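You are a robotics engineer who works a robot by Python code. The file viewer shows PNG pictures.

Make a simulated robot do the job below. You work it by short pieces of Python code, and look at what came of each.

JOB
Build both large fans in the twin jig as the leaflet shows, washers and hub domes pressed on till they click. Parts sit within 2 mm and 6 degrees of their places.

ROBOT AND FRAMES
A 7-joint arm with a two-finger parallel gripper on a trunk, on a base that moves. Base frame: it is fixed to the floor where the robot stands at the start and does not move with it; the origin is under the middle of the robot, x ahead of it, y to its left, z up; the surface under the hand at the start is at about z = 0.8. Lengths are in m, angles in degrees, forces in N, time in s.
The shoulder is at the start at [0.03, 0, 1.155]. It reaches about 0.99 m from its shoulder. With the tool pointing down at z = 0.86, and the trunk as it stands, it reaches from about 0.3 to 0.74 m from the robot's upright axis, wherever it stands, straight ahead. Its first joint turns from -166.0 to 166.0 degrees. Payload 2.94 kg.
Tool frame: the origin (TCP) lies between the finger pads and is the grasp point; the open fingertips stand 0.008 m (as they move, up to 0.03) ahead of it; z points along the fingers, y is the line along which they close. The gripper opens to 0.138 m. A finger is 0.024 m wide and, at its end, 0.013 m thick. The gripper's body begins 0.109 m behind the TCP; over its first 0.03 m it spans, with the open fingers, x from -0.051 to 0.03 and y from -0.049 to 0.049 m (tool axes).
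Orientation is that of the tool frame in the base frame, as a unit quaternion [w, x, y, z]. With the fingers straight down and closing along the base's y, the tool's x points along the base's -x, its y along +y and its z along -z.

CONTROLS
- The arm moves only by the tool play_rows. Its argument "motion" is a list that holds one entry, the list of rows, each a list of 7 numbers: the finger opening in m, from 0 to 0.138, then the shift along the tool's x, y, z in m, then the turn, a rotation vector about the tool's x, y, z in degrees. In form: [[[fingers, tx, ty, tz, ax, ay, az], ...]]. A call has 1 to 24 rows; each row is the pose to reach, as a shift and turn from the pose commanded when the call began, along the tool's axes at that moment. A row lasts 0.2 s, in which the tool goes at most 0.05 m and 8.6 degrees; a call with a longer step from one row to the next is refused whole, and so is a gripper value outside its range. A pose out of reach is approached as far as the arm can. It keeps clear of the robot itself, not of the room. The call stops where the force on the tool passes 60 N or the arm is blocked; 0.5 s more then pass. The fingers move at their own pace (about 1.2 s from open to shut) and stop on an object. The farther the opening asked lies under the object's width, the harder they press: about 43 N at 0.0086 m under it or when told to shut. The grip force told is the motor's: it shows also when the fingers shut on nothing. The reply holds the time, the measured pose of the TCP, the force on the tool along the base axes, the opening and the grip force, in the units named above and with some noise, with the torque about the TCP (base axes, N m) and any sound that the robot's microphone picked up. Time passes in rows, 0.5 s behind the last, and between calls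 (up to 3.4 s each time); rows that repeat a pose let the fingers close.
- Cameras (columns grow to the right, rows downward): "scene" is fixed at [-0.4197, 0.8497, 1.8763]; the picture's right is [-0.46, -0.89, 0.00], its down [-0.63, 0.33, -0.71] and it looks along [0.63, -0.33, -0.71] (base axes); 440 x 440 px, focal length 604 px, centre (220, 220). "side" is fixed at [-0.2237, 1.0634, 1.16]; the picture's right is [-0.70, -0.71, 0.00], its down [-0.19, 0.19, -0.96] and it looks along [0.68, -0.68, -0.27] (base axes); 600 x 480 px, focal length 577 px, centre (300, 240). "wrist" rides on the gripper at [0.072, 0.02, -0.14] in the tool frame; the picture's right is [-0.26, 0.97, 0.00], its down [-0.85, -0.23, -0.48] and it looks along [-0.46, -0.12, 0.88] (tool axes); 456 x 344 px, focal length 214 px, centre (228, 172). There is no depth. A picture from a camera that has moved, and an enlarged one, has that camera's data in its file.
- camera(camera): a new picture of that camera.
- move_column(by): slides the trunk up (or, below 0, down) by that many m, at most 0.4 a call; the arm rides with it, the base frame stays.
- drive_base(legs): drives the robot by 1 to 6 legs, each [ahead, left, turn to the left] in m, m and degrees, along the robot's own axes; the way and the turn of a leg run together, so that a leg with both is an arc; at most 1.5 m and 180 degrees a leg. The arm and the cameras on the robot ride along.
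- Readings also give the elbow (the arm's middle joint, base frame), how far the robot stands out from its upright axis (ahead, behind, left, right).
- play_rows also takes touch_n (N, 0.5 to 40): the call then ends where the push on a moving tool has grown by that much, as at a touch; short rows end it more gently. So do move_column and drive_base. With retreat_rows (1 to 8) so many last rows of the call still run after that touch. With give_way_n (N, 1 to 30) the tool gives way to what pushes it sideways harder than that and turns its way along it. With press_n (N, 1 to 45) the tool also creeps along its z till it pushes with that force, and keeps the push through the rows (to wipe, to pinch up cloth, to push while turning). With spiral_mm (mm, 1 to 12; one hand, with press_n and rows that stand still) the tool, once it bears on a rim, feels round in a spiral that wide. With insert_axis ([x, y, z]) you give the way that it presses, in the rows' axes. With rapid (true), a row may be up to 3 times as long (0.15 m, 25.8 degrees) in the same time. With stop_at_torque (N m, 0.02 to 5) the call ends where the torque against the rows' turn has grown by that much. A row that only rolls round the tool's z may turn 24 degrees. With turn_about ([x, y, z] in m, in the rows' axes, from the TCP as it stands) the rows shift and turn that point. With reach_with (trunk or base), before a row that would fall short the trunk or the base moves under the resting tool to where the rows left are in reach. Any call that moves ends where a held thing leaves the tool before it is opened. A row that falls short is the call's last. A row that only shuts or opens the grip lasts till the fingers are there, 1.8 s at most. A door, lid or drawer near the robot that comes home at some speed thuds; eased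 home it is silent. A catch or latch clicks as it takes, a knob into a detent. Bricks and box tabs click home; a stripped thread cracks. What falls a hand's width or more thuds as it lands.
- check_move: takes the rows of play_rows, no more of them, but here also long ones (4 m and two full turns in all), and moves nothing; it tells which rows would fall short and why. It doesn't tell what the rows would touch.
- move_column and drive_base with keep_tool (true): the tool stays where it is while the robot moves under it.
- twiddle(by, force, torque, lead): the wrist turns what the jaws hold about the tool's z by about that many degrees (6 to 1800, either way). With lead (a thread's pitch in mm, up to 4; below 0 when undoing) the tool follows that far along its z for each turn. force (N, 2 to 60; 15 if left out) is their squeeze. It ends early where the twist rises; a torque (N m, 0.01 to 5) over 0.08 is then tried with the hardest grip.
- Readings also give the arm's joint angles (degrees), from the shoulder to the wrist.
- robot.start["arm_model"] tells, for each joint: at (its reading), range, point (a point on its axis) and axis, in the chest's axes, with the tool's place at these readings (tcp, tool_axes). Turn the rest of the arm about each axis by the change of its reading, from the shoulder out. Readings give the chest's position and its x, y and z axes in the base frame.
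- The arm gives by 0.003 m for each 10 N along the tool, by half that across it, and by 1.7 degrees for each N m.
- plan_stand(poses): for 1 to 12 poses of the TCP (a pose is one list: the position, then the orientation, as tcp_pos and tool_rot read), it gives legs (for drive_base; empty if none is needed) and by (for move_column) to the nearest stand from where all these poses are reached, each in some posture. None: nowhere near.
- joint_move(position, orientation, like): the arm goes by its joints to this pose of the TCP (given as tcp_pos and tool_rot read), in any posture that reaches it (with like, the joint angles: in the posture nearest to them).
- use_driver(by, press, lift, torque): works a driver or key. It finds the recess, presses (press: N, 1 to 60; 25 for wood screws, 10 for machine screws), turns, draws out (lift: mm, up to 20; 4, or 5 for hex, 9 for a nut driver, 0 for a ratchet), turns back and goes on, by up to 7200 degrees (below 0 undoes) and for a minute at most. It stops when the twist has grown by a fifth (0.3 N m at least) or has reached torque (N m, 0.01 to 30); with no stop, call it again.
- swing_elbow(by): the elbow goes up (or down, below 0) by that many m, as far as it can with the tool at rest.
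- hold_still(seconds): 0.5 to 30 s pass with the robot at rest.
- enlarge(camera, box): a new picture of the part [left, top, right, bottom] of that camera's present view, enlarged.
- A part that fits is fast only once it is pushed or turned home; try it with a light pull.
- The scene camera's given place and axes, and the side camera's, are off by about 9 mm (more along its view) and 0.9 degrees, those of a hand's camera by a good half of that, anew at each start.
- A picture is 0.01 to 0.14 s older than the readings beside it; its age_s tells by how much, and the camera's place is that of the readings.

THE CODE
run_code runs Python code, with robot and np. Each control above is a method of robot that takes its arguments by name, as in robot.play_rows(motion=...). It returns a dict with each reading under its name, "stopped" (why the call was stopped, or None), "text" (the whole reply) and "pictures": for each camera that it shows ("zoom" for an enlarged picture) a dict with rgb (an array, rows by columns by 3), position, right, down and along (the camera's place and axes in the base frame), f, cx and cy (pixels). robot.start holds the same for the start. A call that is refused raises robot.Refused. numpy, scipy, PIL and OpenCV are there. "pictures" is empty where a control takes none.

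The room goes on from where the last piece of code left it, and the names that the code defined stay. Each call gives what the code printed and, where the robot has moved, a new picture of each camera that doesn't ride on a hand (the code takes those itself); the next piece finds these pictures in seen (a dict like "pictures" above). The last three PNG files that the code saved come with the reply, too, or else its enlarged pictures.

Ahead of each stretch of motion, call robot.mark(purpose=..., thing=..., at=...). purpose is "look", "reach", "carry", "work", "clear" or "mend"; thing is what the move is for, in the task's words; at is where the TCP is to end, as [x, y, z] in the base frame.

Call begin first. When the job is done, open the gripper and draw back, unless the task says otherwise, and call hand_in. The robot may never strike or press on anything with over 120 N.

Request:
begin()

```text
The code runs in /workdir/runs/start0.
t: 0.0
tcp_pos: [0.4707, -0.0305, 1.1134]
tool_rot: [0.001, 0.0, 1.0, -0.001]
wrist_force: [0.2, -0.8, -0.3]
wrist_torque: [0.03, 0.0, -0.02]
width: 0.138
grasp_force: 0.0
joint angles: [3.5, 12.2, -0.7, 102.2, 0.2, 65.6, -4.3]
elbow: [0.1415, -0.0074, 1.4973]
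trunk travel left (down, up): [-0.375, 0.079]
robot x, y, heading: [-0.001, 0.0004, 0.1]
stands out: [0.522, 0.283, 0.286, 0.283]
chest position: [-0.0001, -0.0002, 1.1535]
chest axes: [[1.0, 0.0, 0.0], [0.0, 1.0, 0.0], [0.0, 0.0, 1.0]]
at 0 s; pictures: scene, side
```

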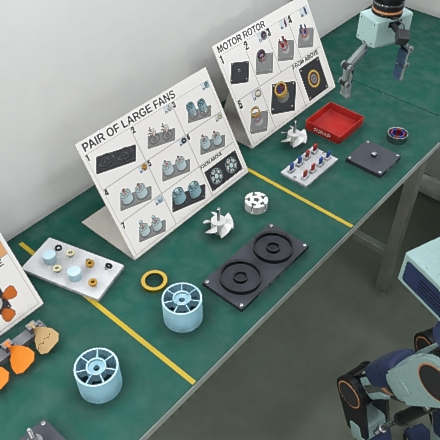

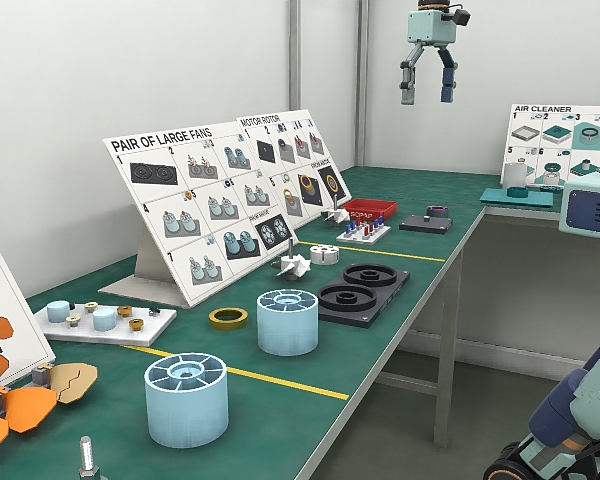

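```python
from PIL import Image
print(robot.start.keys())
print(robot.start['arm_model'])
def save(p,name,scale=1):
    im=Image.fromarray(np.asarray(p['rgb']).astype(np.uint8))
    if scale!=1: im=im.resize((int(im.width*scale),int(im.height*scale)),Image.LANCZOS)
    im.save(name)
r=robot.enlarge(camera='scene',box=[70,60,260,260])
print(r['text'])
p=r['pictures']['zoom']; print({k:(v if k!='rgb' else v.shape) for k,v in p.items()})
save(p,'a.png')
r=robot.enlarge(camera='side',box=[100,110,310,310])
p=r['pictures']['zoom']; print({k:(v if k!='rgb' else v.shape) for k,v in p.items()})
save(p,'b.png')
```

```text
dict_keys(['stopped', 'text', 't', 'tcp_pos', 'tool_rot', 'wrist_force', 'wrist_torque', 'width', 'grasp_force', 'joint angles', 'elbow', 'trunk travel left (down, up)', 'robot x, y, heading', 'stands out', 'chest position', 'chest axes', 'pictures', 'arm_model'])
{'at': [3.52, 12.19, -0.68, 102.25, 0.15, 65.56, -4.26], 'range': [[-164.0, 164.0], [-84.0, 118.0], [-147.0, 147.0], [2.0, 147.0], [-164.0, 164.0], [-115.0, 115.0], [-172.0, 172.0]], 'point': [[0.03, 0.0, -0.14], [0.03, 0.0, 0.0], [0.0528, -0.0014, 0.1056], [0.1392, -0.0071, 0.3447], [0.255, -0.0157, 0.3294], [0.4711, -0.0317, 0.231], [0.4711, -0.0317, 0.161]], 'axis': [[0.0, 0.0, -1.0], [0.0615, 0.9981, 0.0], [0.2108, -0.013, 0.9774], [0.0731, 0.9973, -0.0025], [0.9079, -0.0676, -0.4138], [0.0742, 0.9972, -0.0001], [-0.0001, -0.0001, -1.0]], 'slides': [False, False, False, False, False, False, False], 'tcp': [0.4711, -0.0318, -0.041], 'tool_axes': [[-1.0, -0.0001, 0.0001], [-0.0001, 1.0, -0.0001], [-0.0001, -0.0001, -1.0]]}
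2.20 times; it has an f, cx and cy of its own
{'position': array([-0.4197,  0.8497,  1.8763]), 'right': array([-0.462 , -0.8869,  0.    ]), 'down': array([-0.6288,  0.3276, -0.7052]), 'along': array([ 0.6254, -0.3258, -0.709 ]), 'f': 1329.8, 'cx': 341.0, 'cy': 352.0, 'age_s': 0.087, 'rgb': (440, 440, 3)}
{'position': array([-0.2237,  1.0634,  1.16  ]), 'right': array([-0.7042, -0.71  ,  0.    ]), 'down': array([-0.1947,  0.1931, -0.9617]), 'along': array([ 0.6828, -0.6772, -0.2743]), 'f': 1385.0, 'cx': 528.0, 'cy': 312.0, 'age_s': 0.093, 'rgb': (480, 600, 3)}
at 0 s; pictures: a.png, b.png
```

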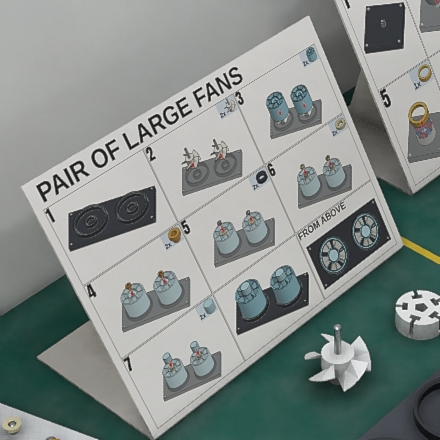

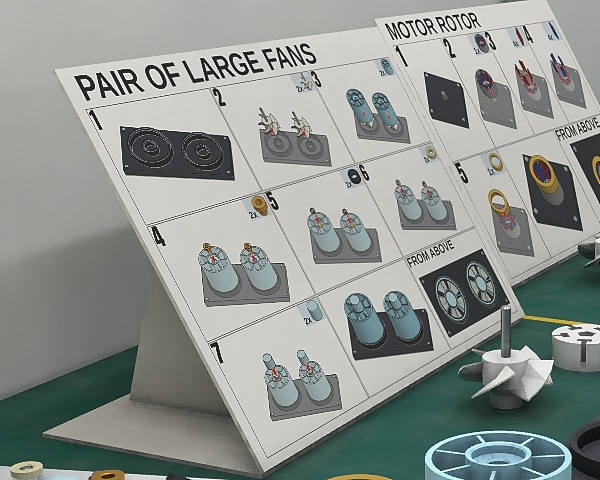

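```python
def zoom(cam,box):
    return robot.enlarge(camera=cam,box=[float(b) for b in box])['pictures']['zoom']
def mont(ps,name,cols=2,scale=1):
    ims=[Image.fromarray(np.asarray(p['rgb'] if isinstance(p,dict) else p).astype(np.uint8)) for p in ps]
    ims=[i.resize((int(i.width*scale),int(i.height*scale)),Image.LANCZOS) for i in ims]
    w=max(i.width for i in ims);h=max(i.height for i in ims)
    rows=(len(ims)+cols-1)//cols
    M=Image.new('RGB',(w*cols,h*rows))
    for k,i in enumerate(ims): M.paste(i,((k%cols)*w,(k//cols)*h))
    M.save(name)
ps=[zoom('side',[170,130,270,200]),zoom('side',[140,175,240,255]),zoom('side',[200,160,300,240]),zoom('side',[165,225,265,305])]
mont(ps,'a.png',2,1.4)
ps=[zoom('scene',[135,100,195,160]),zoom('scene',[170,75,230,135]),zoom('scene',[105,155,165,215]),zoom('scene',[145,130,205,190]),zoom('scene',[180,105,240,165]),zoom('scene',[120,185,180,245]),zoom('scene',[160,165,220,225]),zoom('scene',[195,140,255,200])]
mont(ps[:4],'b.png',2,1.5)
mont(ps[4:],'c.png',2,1.5)
```

```text
at 0 s; pictures: a.png, b.png, c.png
```

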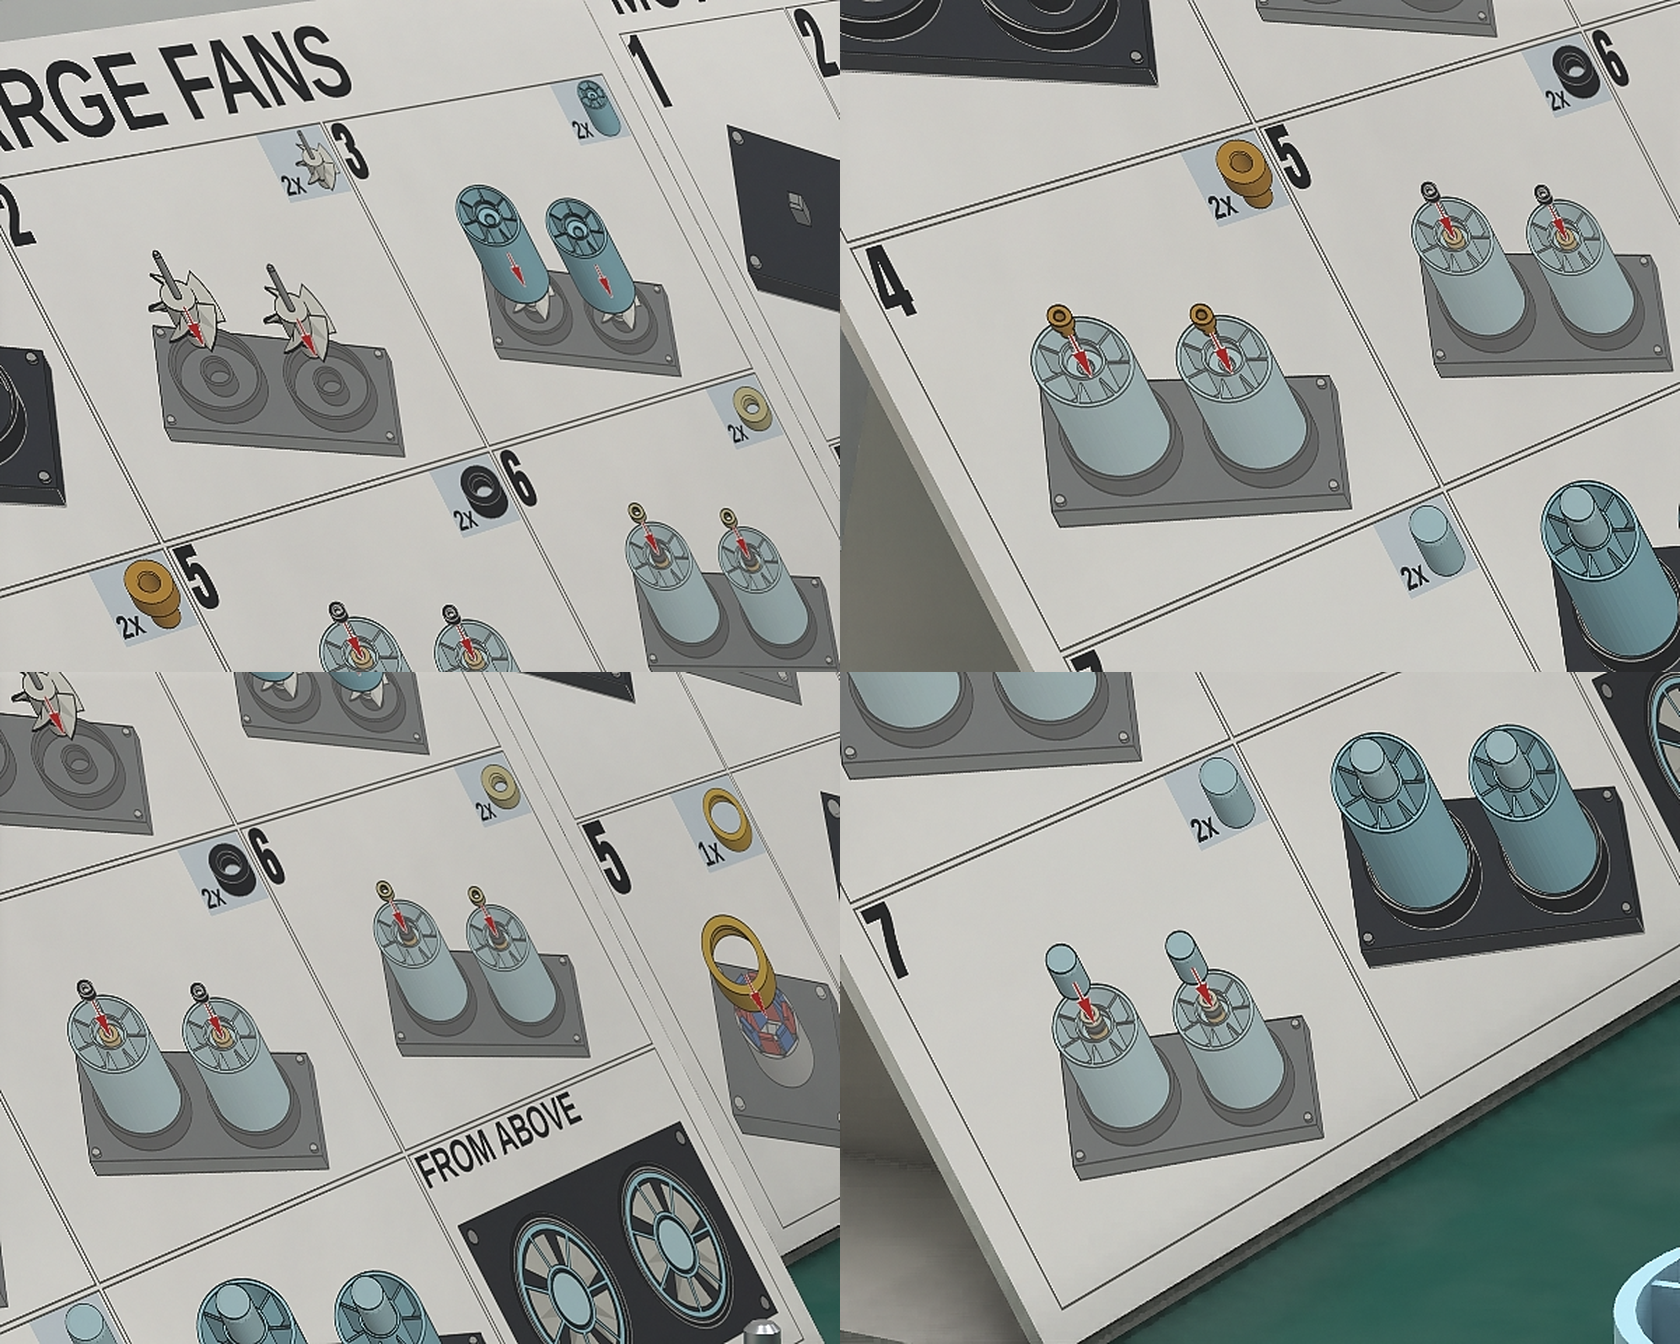

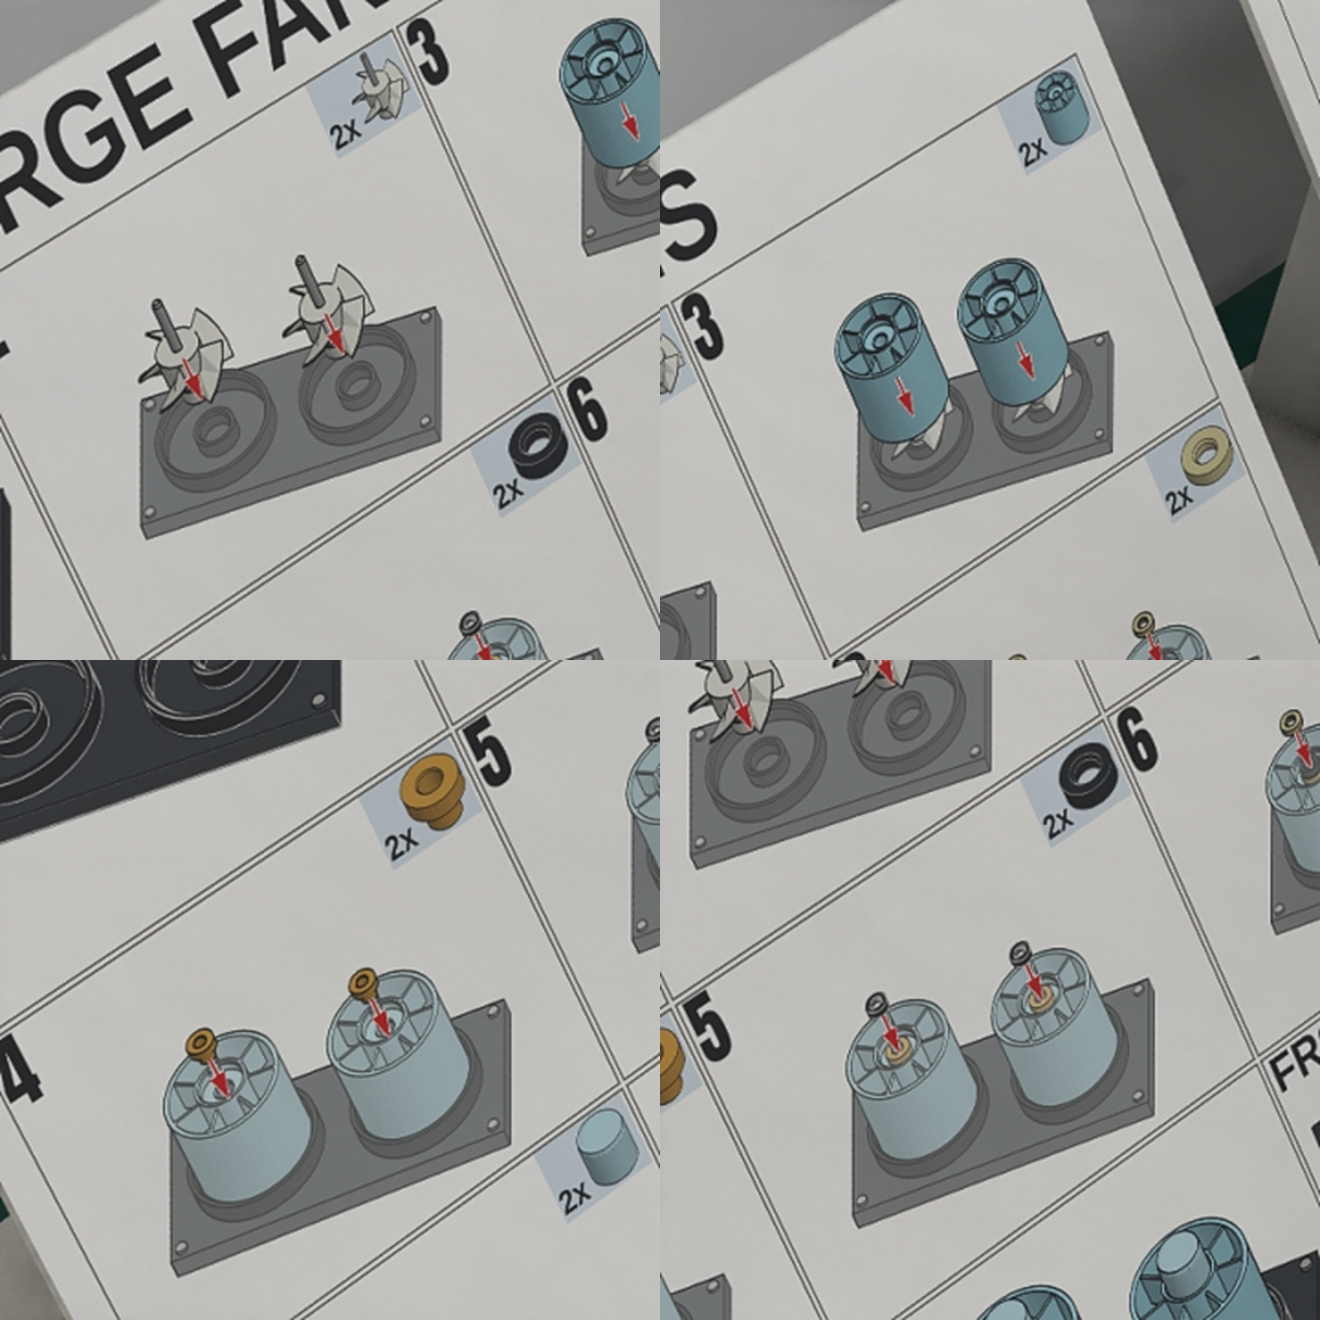

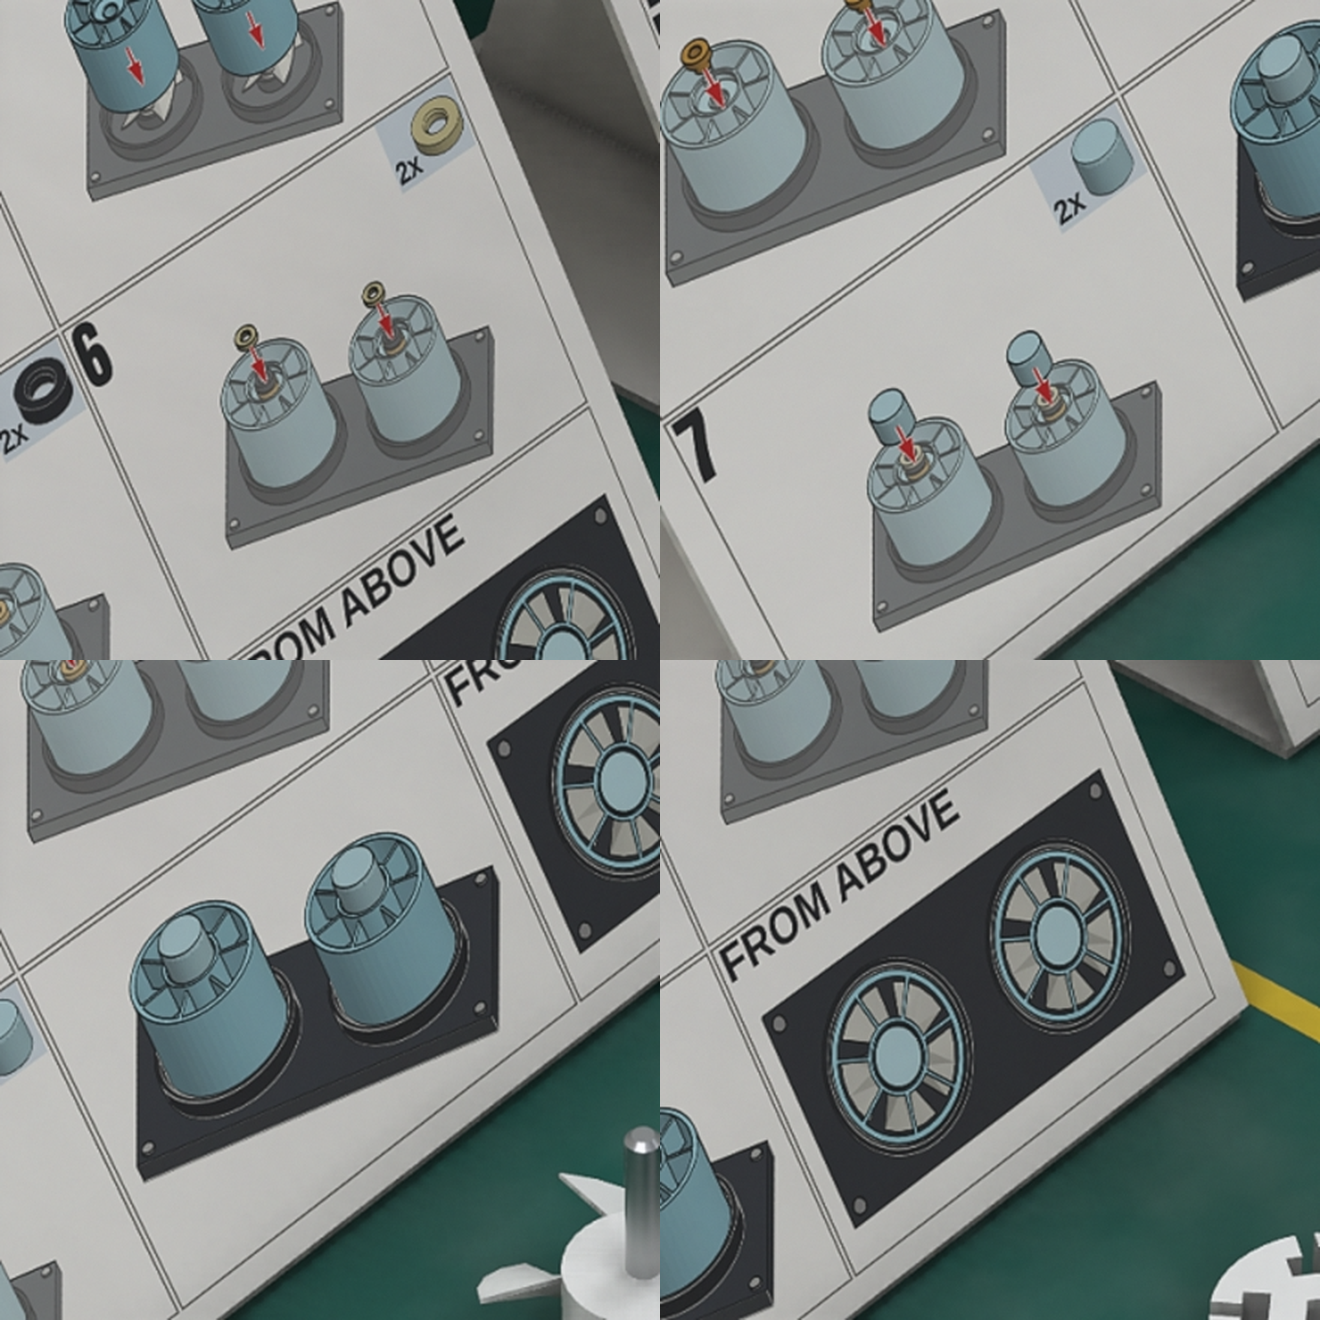

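```python
ps=[zoom('scene',[20,220,130,330]),zoom('scene',[195,210,315,330]),zoom('scene',[190,175,280,265]),zoom('scene',[265,100,365,200])]
mont(ps,'a.png',2,1.6)
ps=[zoom('side',[30,270,180,370]),zoom('side',[255,225,355,305]),zoom('side',[310,250,420,335]),zoom('side',[310,180,410,260])]
mont(ps,'b.png',2,1.4)
ps=[zoom('side',[130,340,250,460]),zoom('side',[240,280,340,360]),zoom('scene',[145,270,220,345]),zoom('scene',[60,335,135,410])]
mont(ps,'c.png',2,1.4)
```

```text
at 0 s; pictures: a.png, b.png, c.png
```

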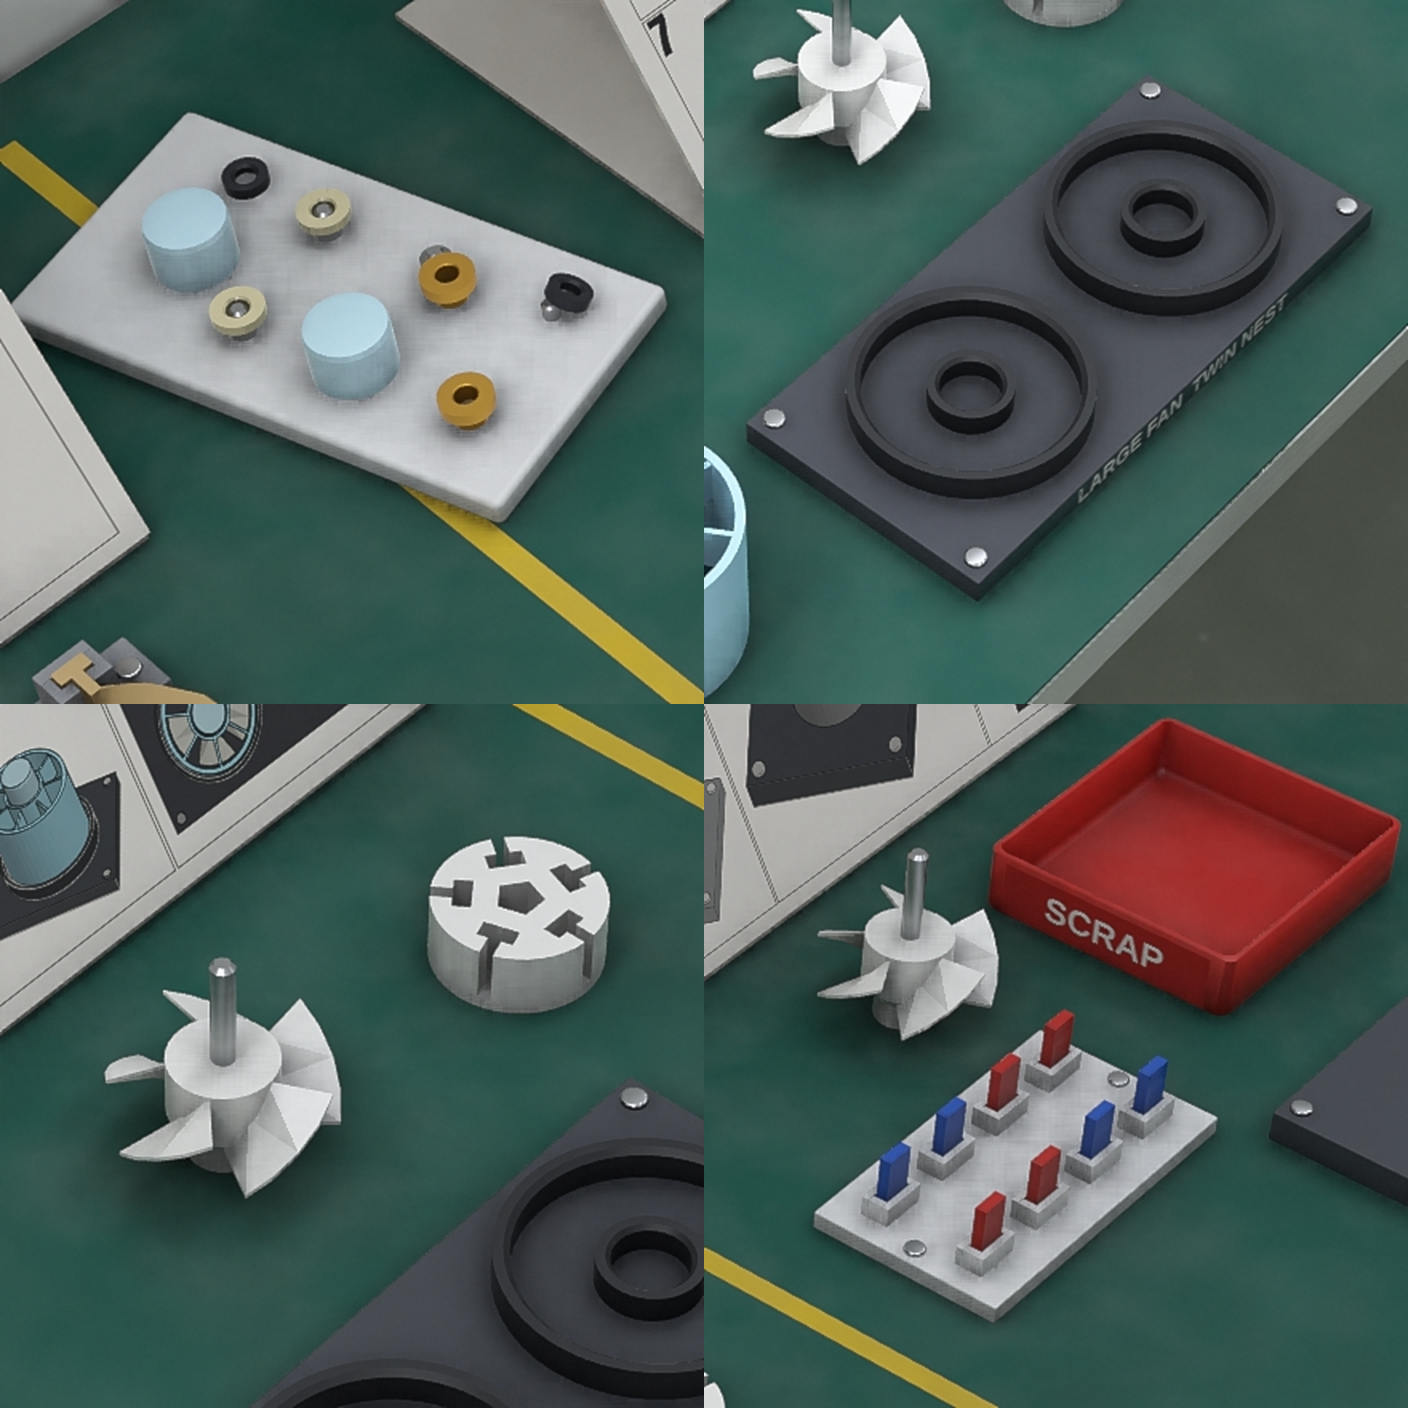

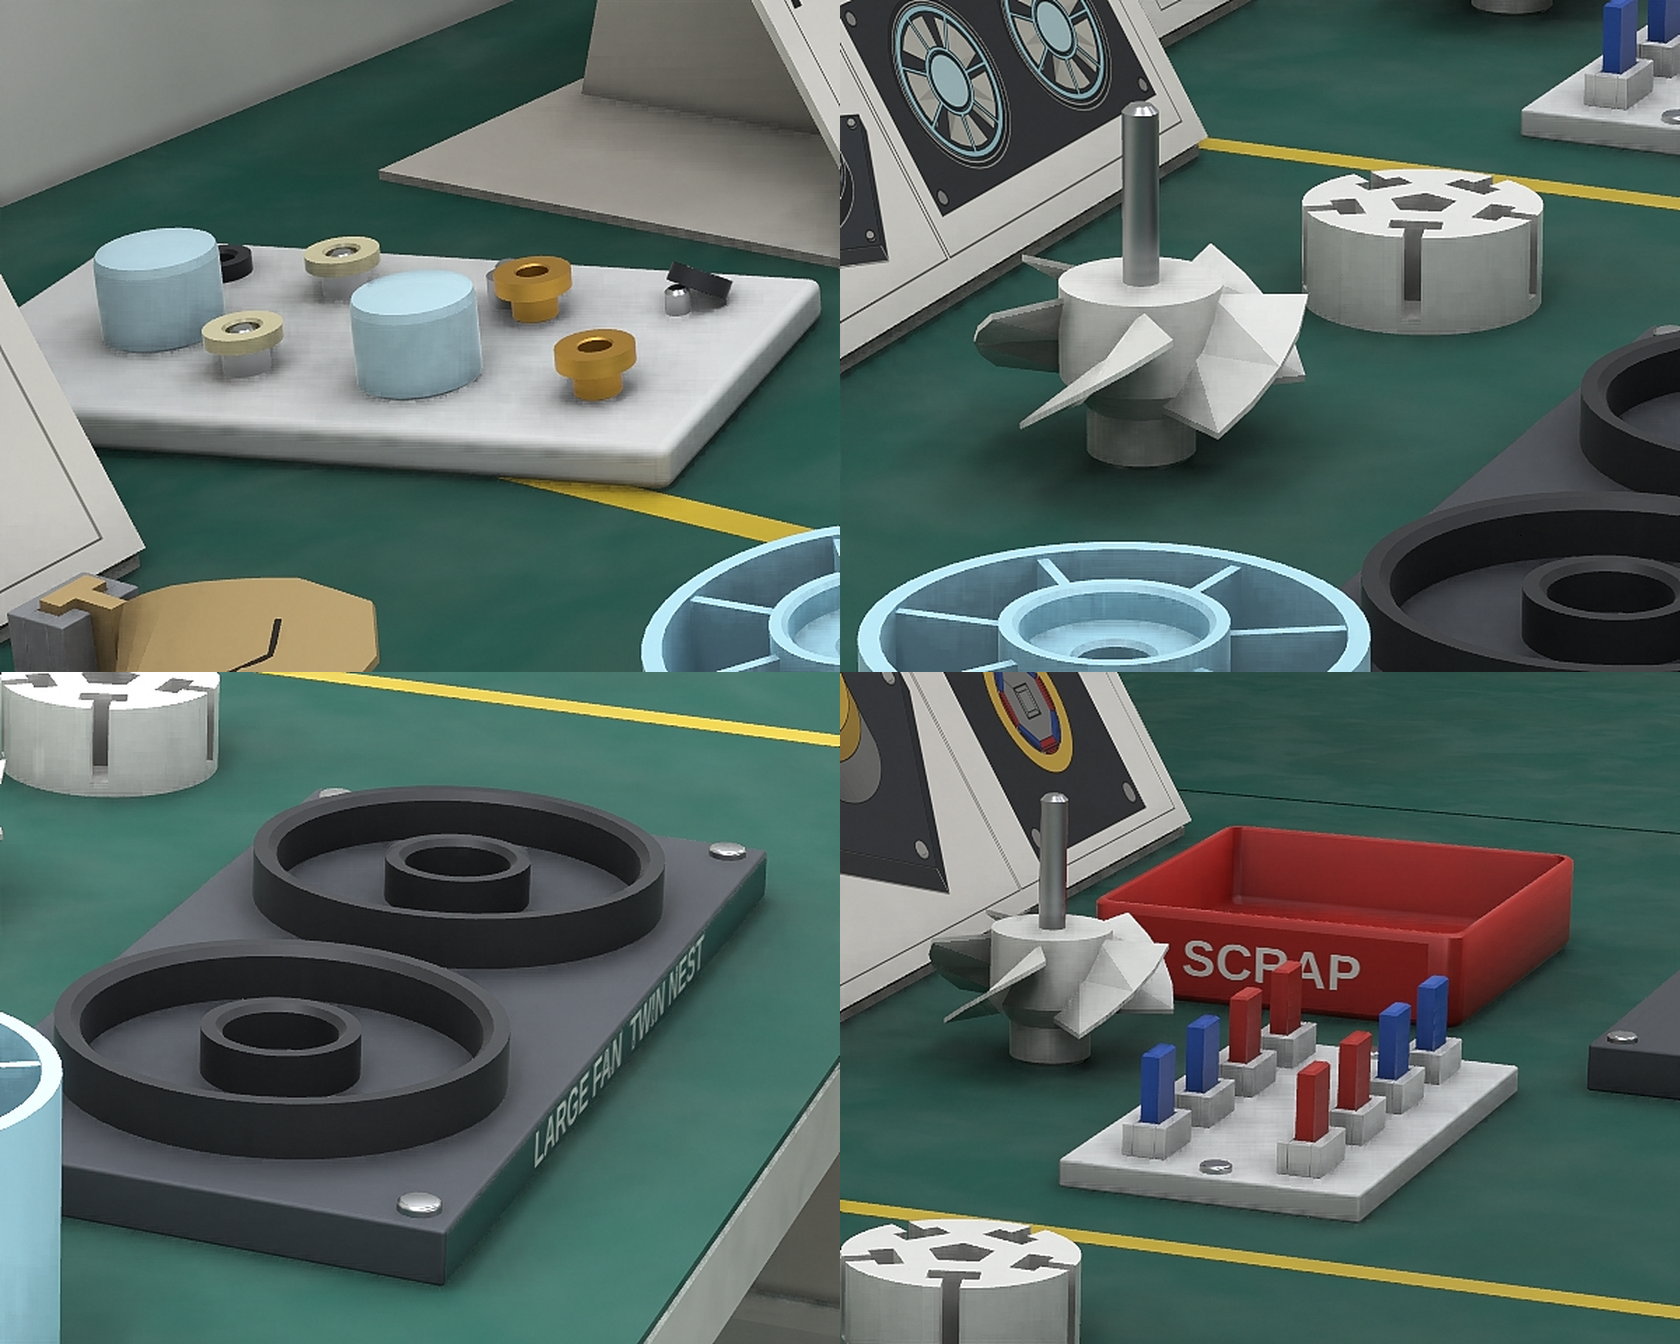

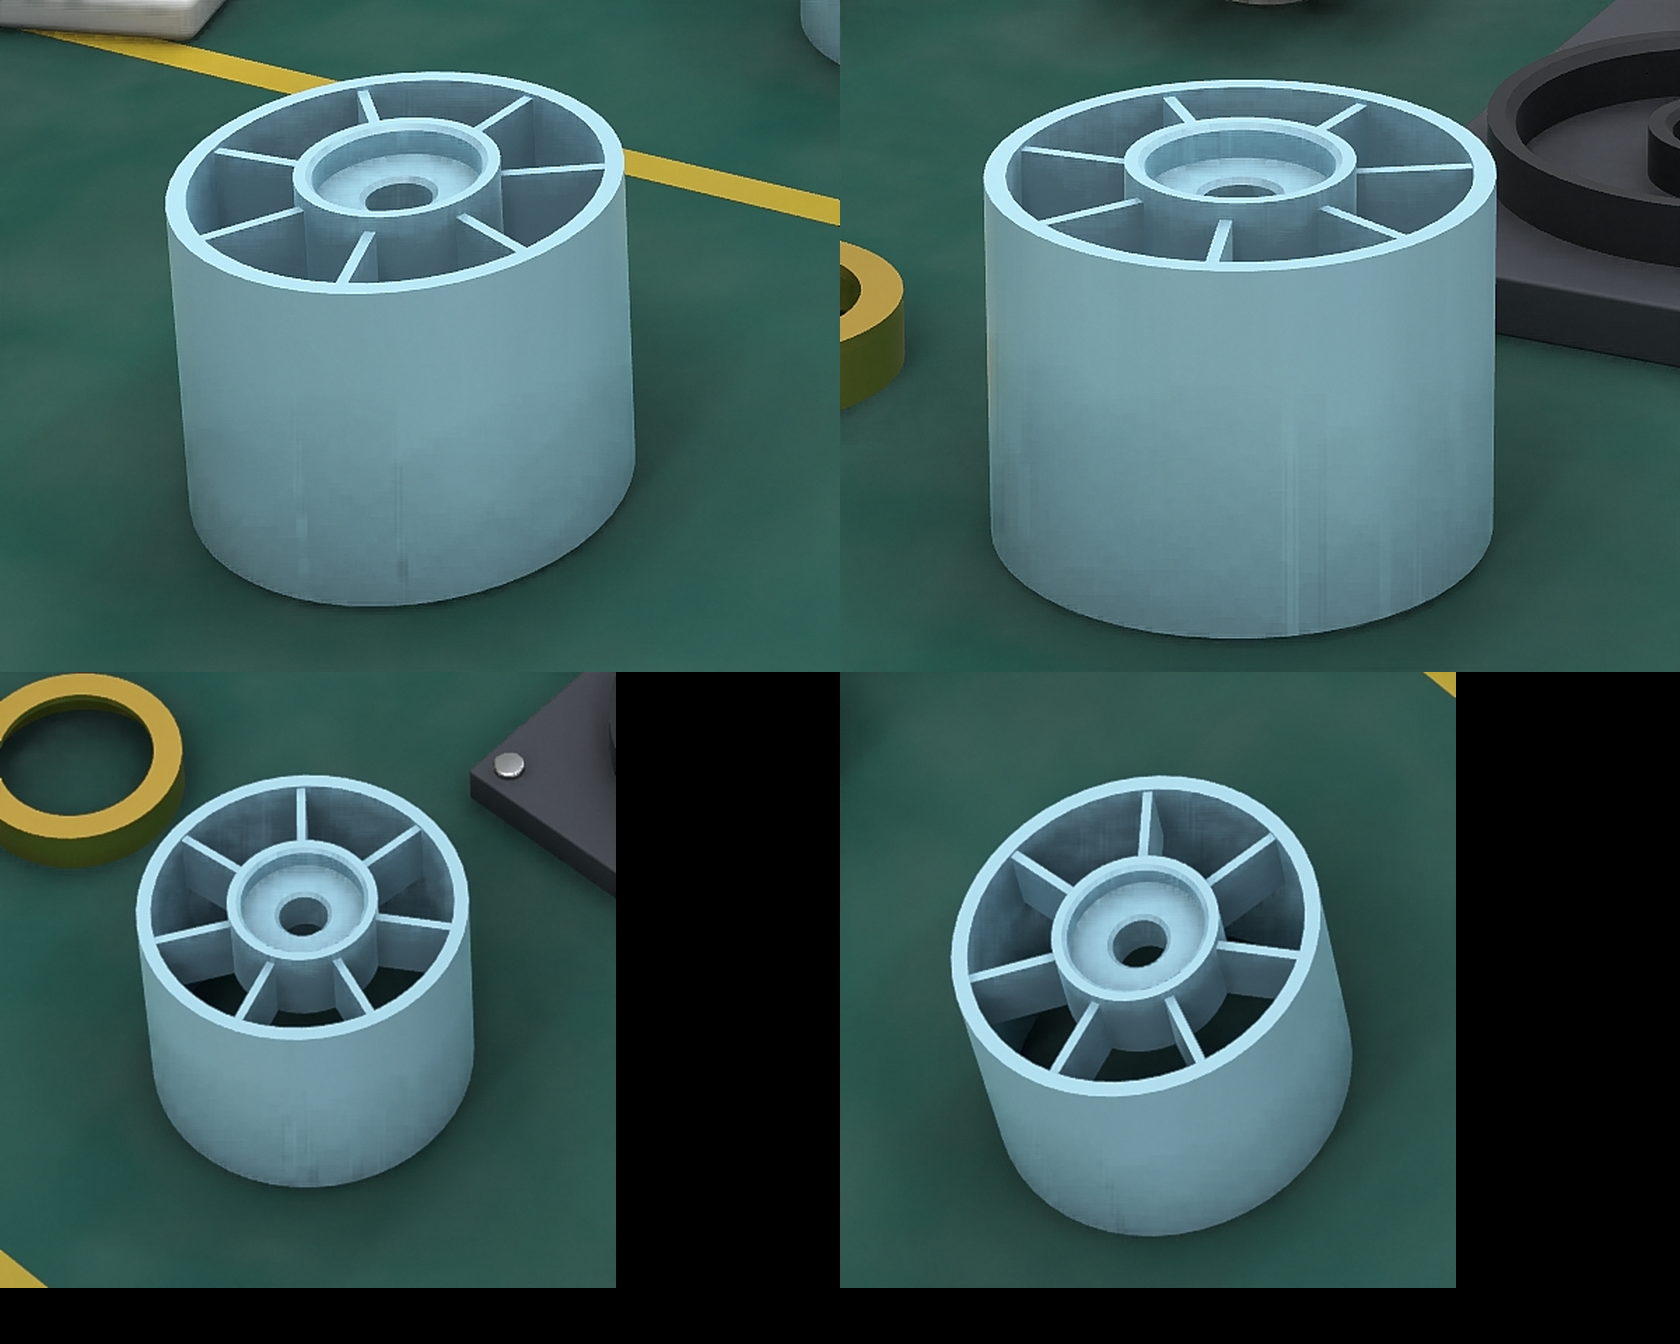

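```python
ps=[zoom('scene',[70,240,125,295]),zoom('scene',[35,232,90,287]),zoom('side',[105,290,175,346]),zoom('side',[40,285,110,341])]
mont(ps,'a.png',2,1.5)
w=robot.camera(camera='wrist')['pictures']['wrist']; save(w,'b.png',2)
print({k:(v if k!='rgb' else v.shape) for k,v in w.items()})
S0=robot.start['pictures']
print(S0.keys())
for c in S0: print(c,{k:(v if k!='rgb' else v.shape) for k,v in S0[c].items()})
```

```text
{'position': array([ 0.3996, -0.012 ,  1.2535]), 'right': array([2.611e-01, 9.653e-01, 2.000e-04]), 'down': array([ 0.8492, -0.2298,  0.4755]), 'along': array([ 0.4589, -0.1239, -0.8797]), 'f': 214.5, 'cx': 228.0, 'cy': 172.0, 'age_s': 0.086, 'rgb': (344, 456, 3)}
dict_keys(['scene', 'wrist', 'side'])
scene {'position': array([-0.4197,  0.8497,  1.8763]), 'right': array([-0.462 , -0.8869,  0.    ]), 'down': array([-0.6288,  0.3276, -0.7052]), 'along': array([ 0.6254, -0.3258, -0.709 ]), 'f': 604.4, 'cx': 220.0, 'cy': 220.0, 'age_s': 0.087, 'rgb': (440, 440, 3)}
wrist {'position': array([ 0.3996, -0.012 ,  1.2535]), 'right': array([2.611e-01, 9.653e-01, 2.000e-04]), 'down': array([ 0.8492, -0.2298,  0.4755]), 'along': array([ 0.4589, -0.1239, -0.8797]), 'f': 214.5, 'cx': 228.0, 'cy': 172.0, 'age_s': 0.086, 'rgb': (344, 456, 3)}
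side {'position': array([-0.2237,  1.0634,  1.16  ]), 'right': array([-0.7042, -0.71  ,  0.    ]), 'down': array([-0.1947,  0.1931, -0.9617]), 'along': array([ 0.6828, -0.6772, -0.2743]), 'f': 577.1, 'cx': 300.0, 'cy': 240.0, 'age_s': 0.093, 'rgb': (480, 600, 3)}
at 0 s; pictures: a.png, b.png
```

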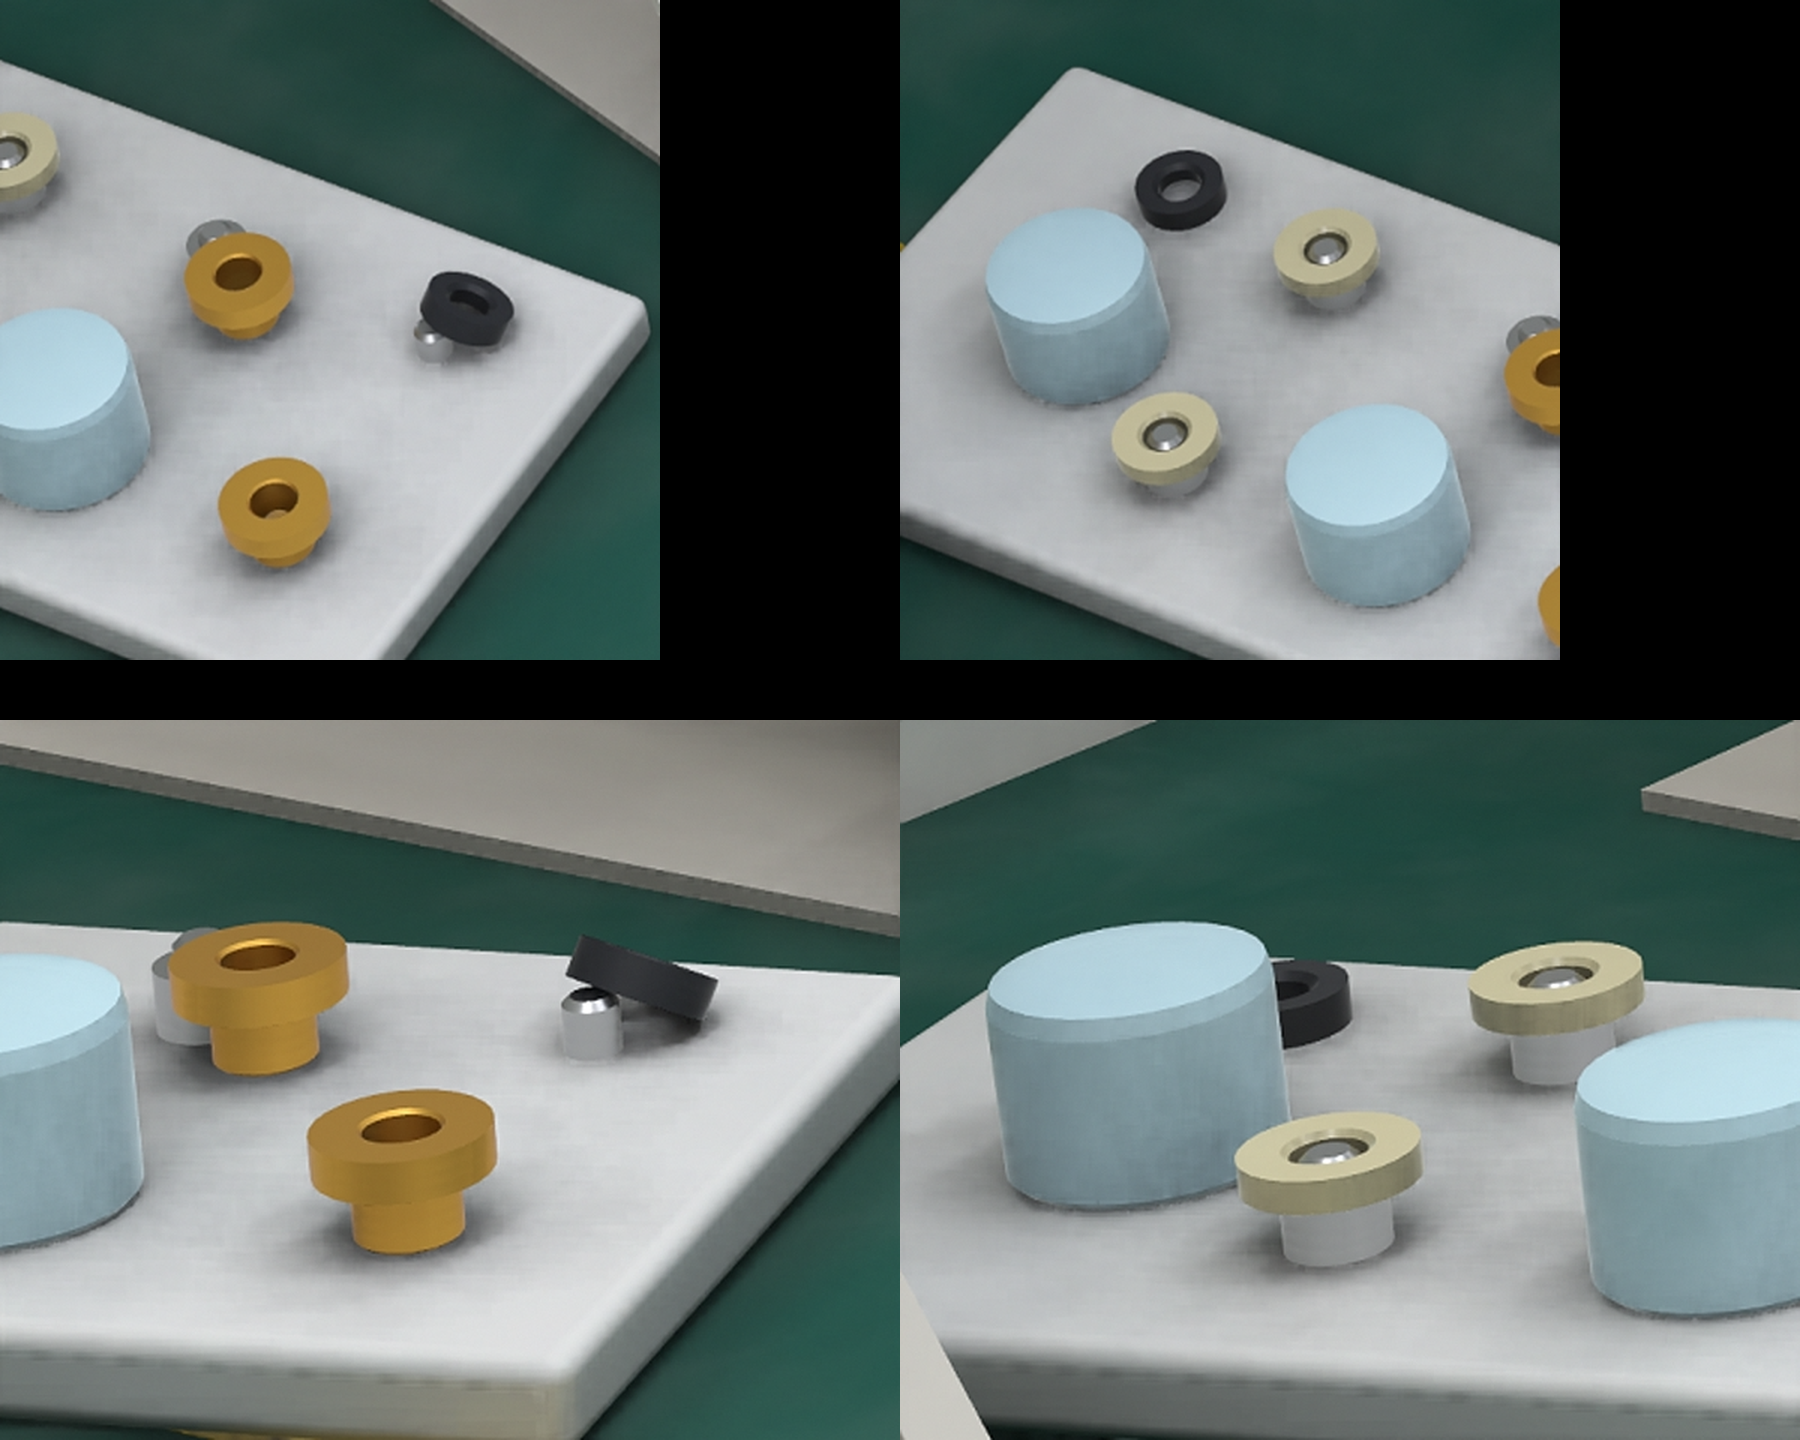

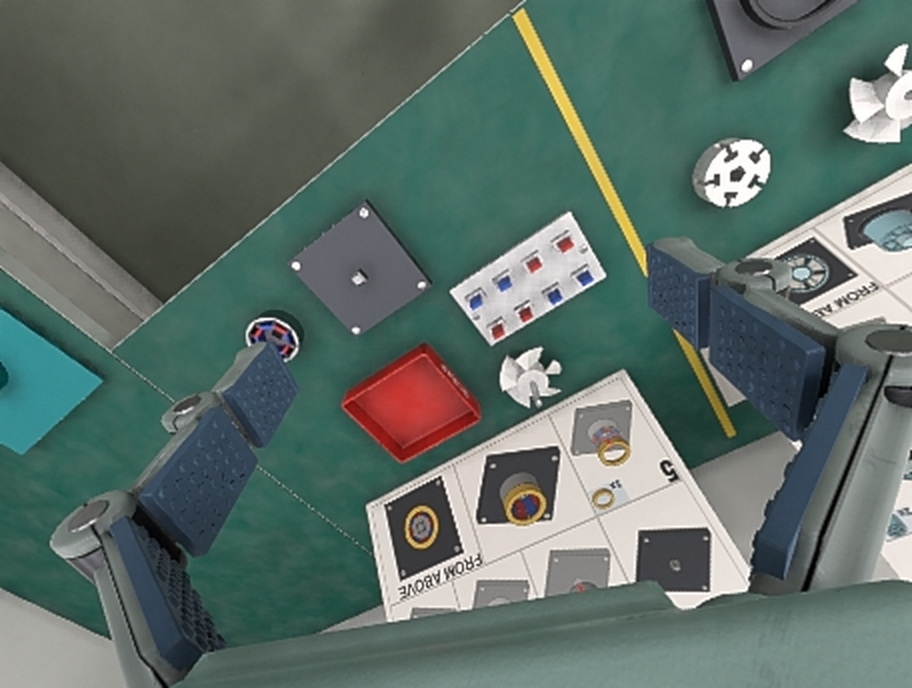

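```python
from scipy.spatial.transform import Rotation as Rot
from scipy.optimize import least_squares
import cv2
np.set_printoptions(precision=4,suppress=True,linewidth=150)
def ray(p,u,v):
    d=np.array(p['along'])+np.array(p['right'])*(u-p['cx'])/p['f']+np.array(p['down'])*(v-p['cy'])/p['f']
    return np.array(p['position']),d/np.linalg.norm(d)
def hit(p,u,v,z):
    o,d=ray(p,u,v); return o+d*(z-o[2])/d[2]
def proj(p,X):
    X=np.asarray(X,float)-np.array(p['position'])
    z=X@np.array(p['along'])
    return np.stack([p['cx']+p['f']*(X@np.array(p['right']))/z,p['cy']+p['f']*(X@np.array(p['down']))/z],-1)
def tri(obs):
    A=np.zeros((3,3));b=np.zeros(3);rs=[ray(*o) for o in obs]
    for o,d in rs:
        M=np.eye(3)-np.outer(d,d);A+=M;b+=M@o
    X=np.linalg.solve(A,b)
    return X,[float(np.linalg.norm(np.cross(X-o,d))) for o,d in rs]
sc,sd=S0['scene'],S0['side']
pts={'imp1tip':((218.5,208.5),(290.7,237.5)),'imp2tip':((295.3,121.3),(335.5,194.8)),'h1':((181.7,297.5),(287.7,299)),'h2':((96,366),(186,370)),
'nestL':((240.5,276),(345.3,294)),'nestR':((273.3,245.7),(368,270.8)),'bush1':((92.8,281.7),(136,321.7)),'dome1':((49.5,253.8),(58,304))}
for k,(a,b) in pts.items(): print(k,*tri([(sc,*a),(sd,*b)]))
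for k,a in {'edge1':(195,384),'edge2':(352,226),'edge3':(432,148),'leafL':(136,260),'leafR':(248,172),'leaf2L':(250,149),'leaf2R':(336,86),'leaf0R':(43,304),'tray1':(98,301),'tray2':(124,268),'tray3':(50,239),'tray4':(22,270)}.items(): print(k,hit(sc,*a,0.8))
print('leaf top L',tri([(sc,74,145),(sd,103,138.5)]))
print('leaf top R',tri([(sc,206,67),(sd,237,120)]))
print('leaf2 top R',tri([(sc,211,33),(sd,236.5,117.5)]))
```

```text
imp1tip [0.4918 0.3781 0.8824] [0.0007765707078163913, 0.0007765707078160771]
imp2tip [0.7011 0.0278 0.8807] [0.00289339267491284, 0.002893392674912796]
h1 [0.3034 0.5634 0.8699] [0.00044695929590657276, 0.00044695929590654]
h2 [0.2282 0.7763 0.8745] [0.000490166904667313, 0.0004901669046671918]
nestL [0.3308 0.4092 0.8264] [0.0025873331494768257, 0.00258733314947698]
nestR [0.3754 0.2965 0.8269] [0.002652762029119704, 0.0026527620291197365]
bush1 [0.4581 0.7077 0.8337] [0.0013694093858976366, 0.0013694093858976951]
dome1 [0.5709 0.7686 0.845 ] [0.0027411590717579563, 0.002741159071758126]
edge1 [0.1468 0.6103 0.8   ]
edge2 [0.3594 0.0737 0.8   ]
edge3 [ 0.5072 -0.3143  0.8   ]
leafL [0.5032 0.5921 0.8   ]
leafR [0.6581 0.2021 0.8   ]
leaf2L [0.7428 0.1479 0.8   ]
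leaf2R [ 0.8971 -0.2578  0.8   ]
leaf0R [0.4783 0.8223 0.8   ]
tray1 [0.4301 0.7119 0.8   ]
tray2 [0.4932 0.6261 0.8   ]
tray3 [0.6631 0.7525 0.8   ]
tray4 [0.5968 0.8383 0.8   ]
leaf top L (array([0.6357, 0.648 , 1.0678]), [0.005186051833313075, 0.005186051833313212])
leaf top R (array([0.7899, 0.2563, 1.0671]), [0.0029405117112733963, 0.0029405117112733343])
leaf2 top R (array([0.9272, 0.1612, 1.0659]), [0.014334138084690366, 0.014334138084690331])
at 0 s; pictures: none, as the robot has not moved
```

```python
import time
t0=time.time()
for i in range(3):
    r=robot.camera(camera='wrist'); print(r['text'],r.keys()); print(r['pictures']['wrist']['position'])
print(time.time()-t0)
t0=time.time()
ps=[zoom('scene',[300,220,440,440]),zoom('side',[380,150,600,480]),zoom('side',[380,0,500,110]),zoom('scene',[320,0,430,110])]
print(time.time()-t0)
mont(ps,'a.png',2,1.4)
for p in ps: print(p['f'],p['cx'],p['cy'],p['rgb'].shape)
p=zoom('wrist',[228,150,304,207]);print(p['f'],p['cx'],p['cy'],p['rgb'].shape); save(p,'b.png',2)
```

```text
taken dict_keys(['stopped', 'text', 'taken', 'pictures'])
[ 0.3996 -0.012   1.2535]
taken dict_keys(['stopped', 'text', 'taken', 'pictures'])
[ 0.3996 -0.012   1.2535]
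taken dict_keys(['stopped', 'text', 'taken', 'pictures'])
[ 0.3996 -0.012   1.2535]
1.183612585067749
1.9110023975372314
1208.9 0.0 0.0 (440, 440, 3)
839.4 163.6 130.9 (480, 600, 3)
2518.2 -310.9 1047.3 (480, 600, 3)
2417.8 -400.0 880.0 (440, 440, 3)
1286.9 0.0 133.0 (344, 456, 3)
at 0 s; pictures: a.png, b.png
```

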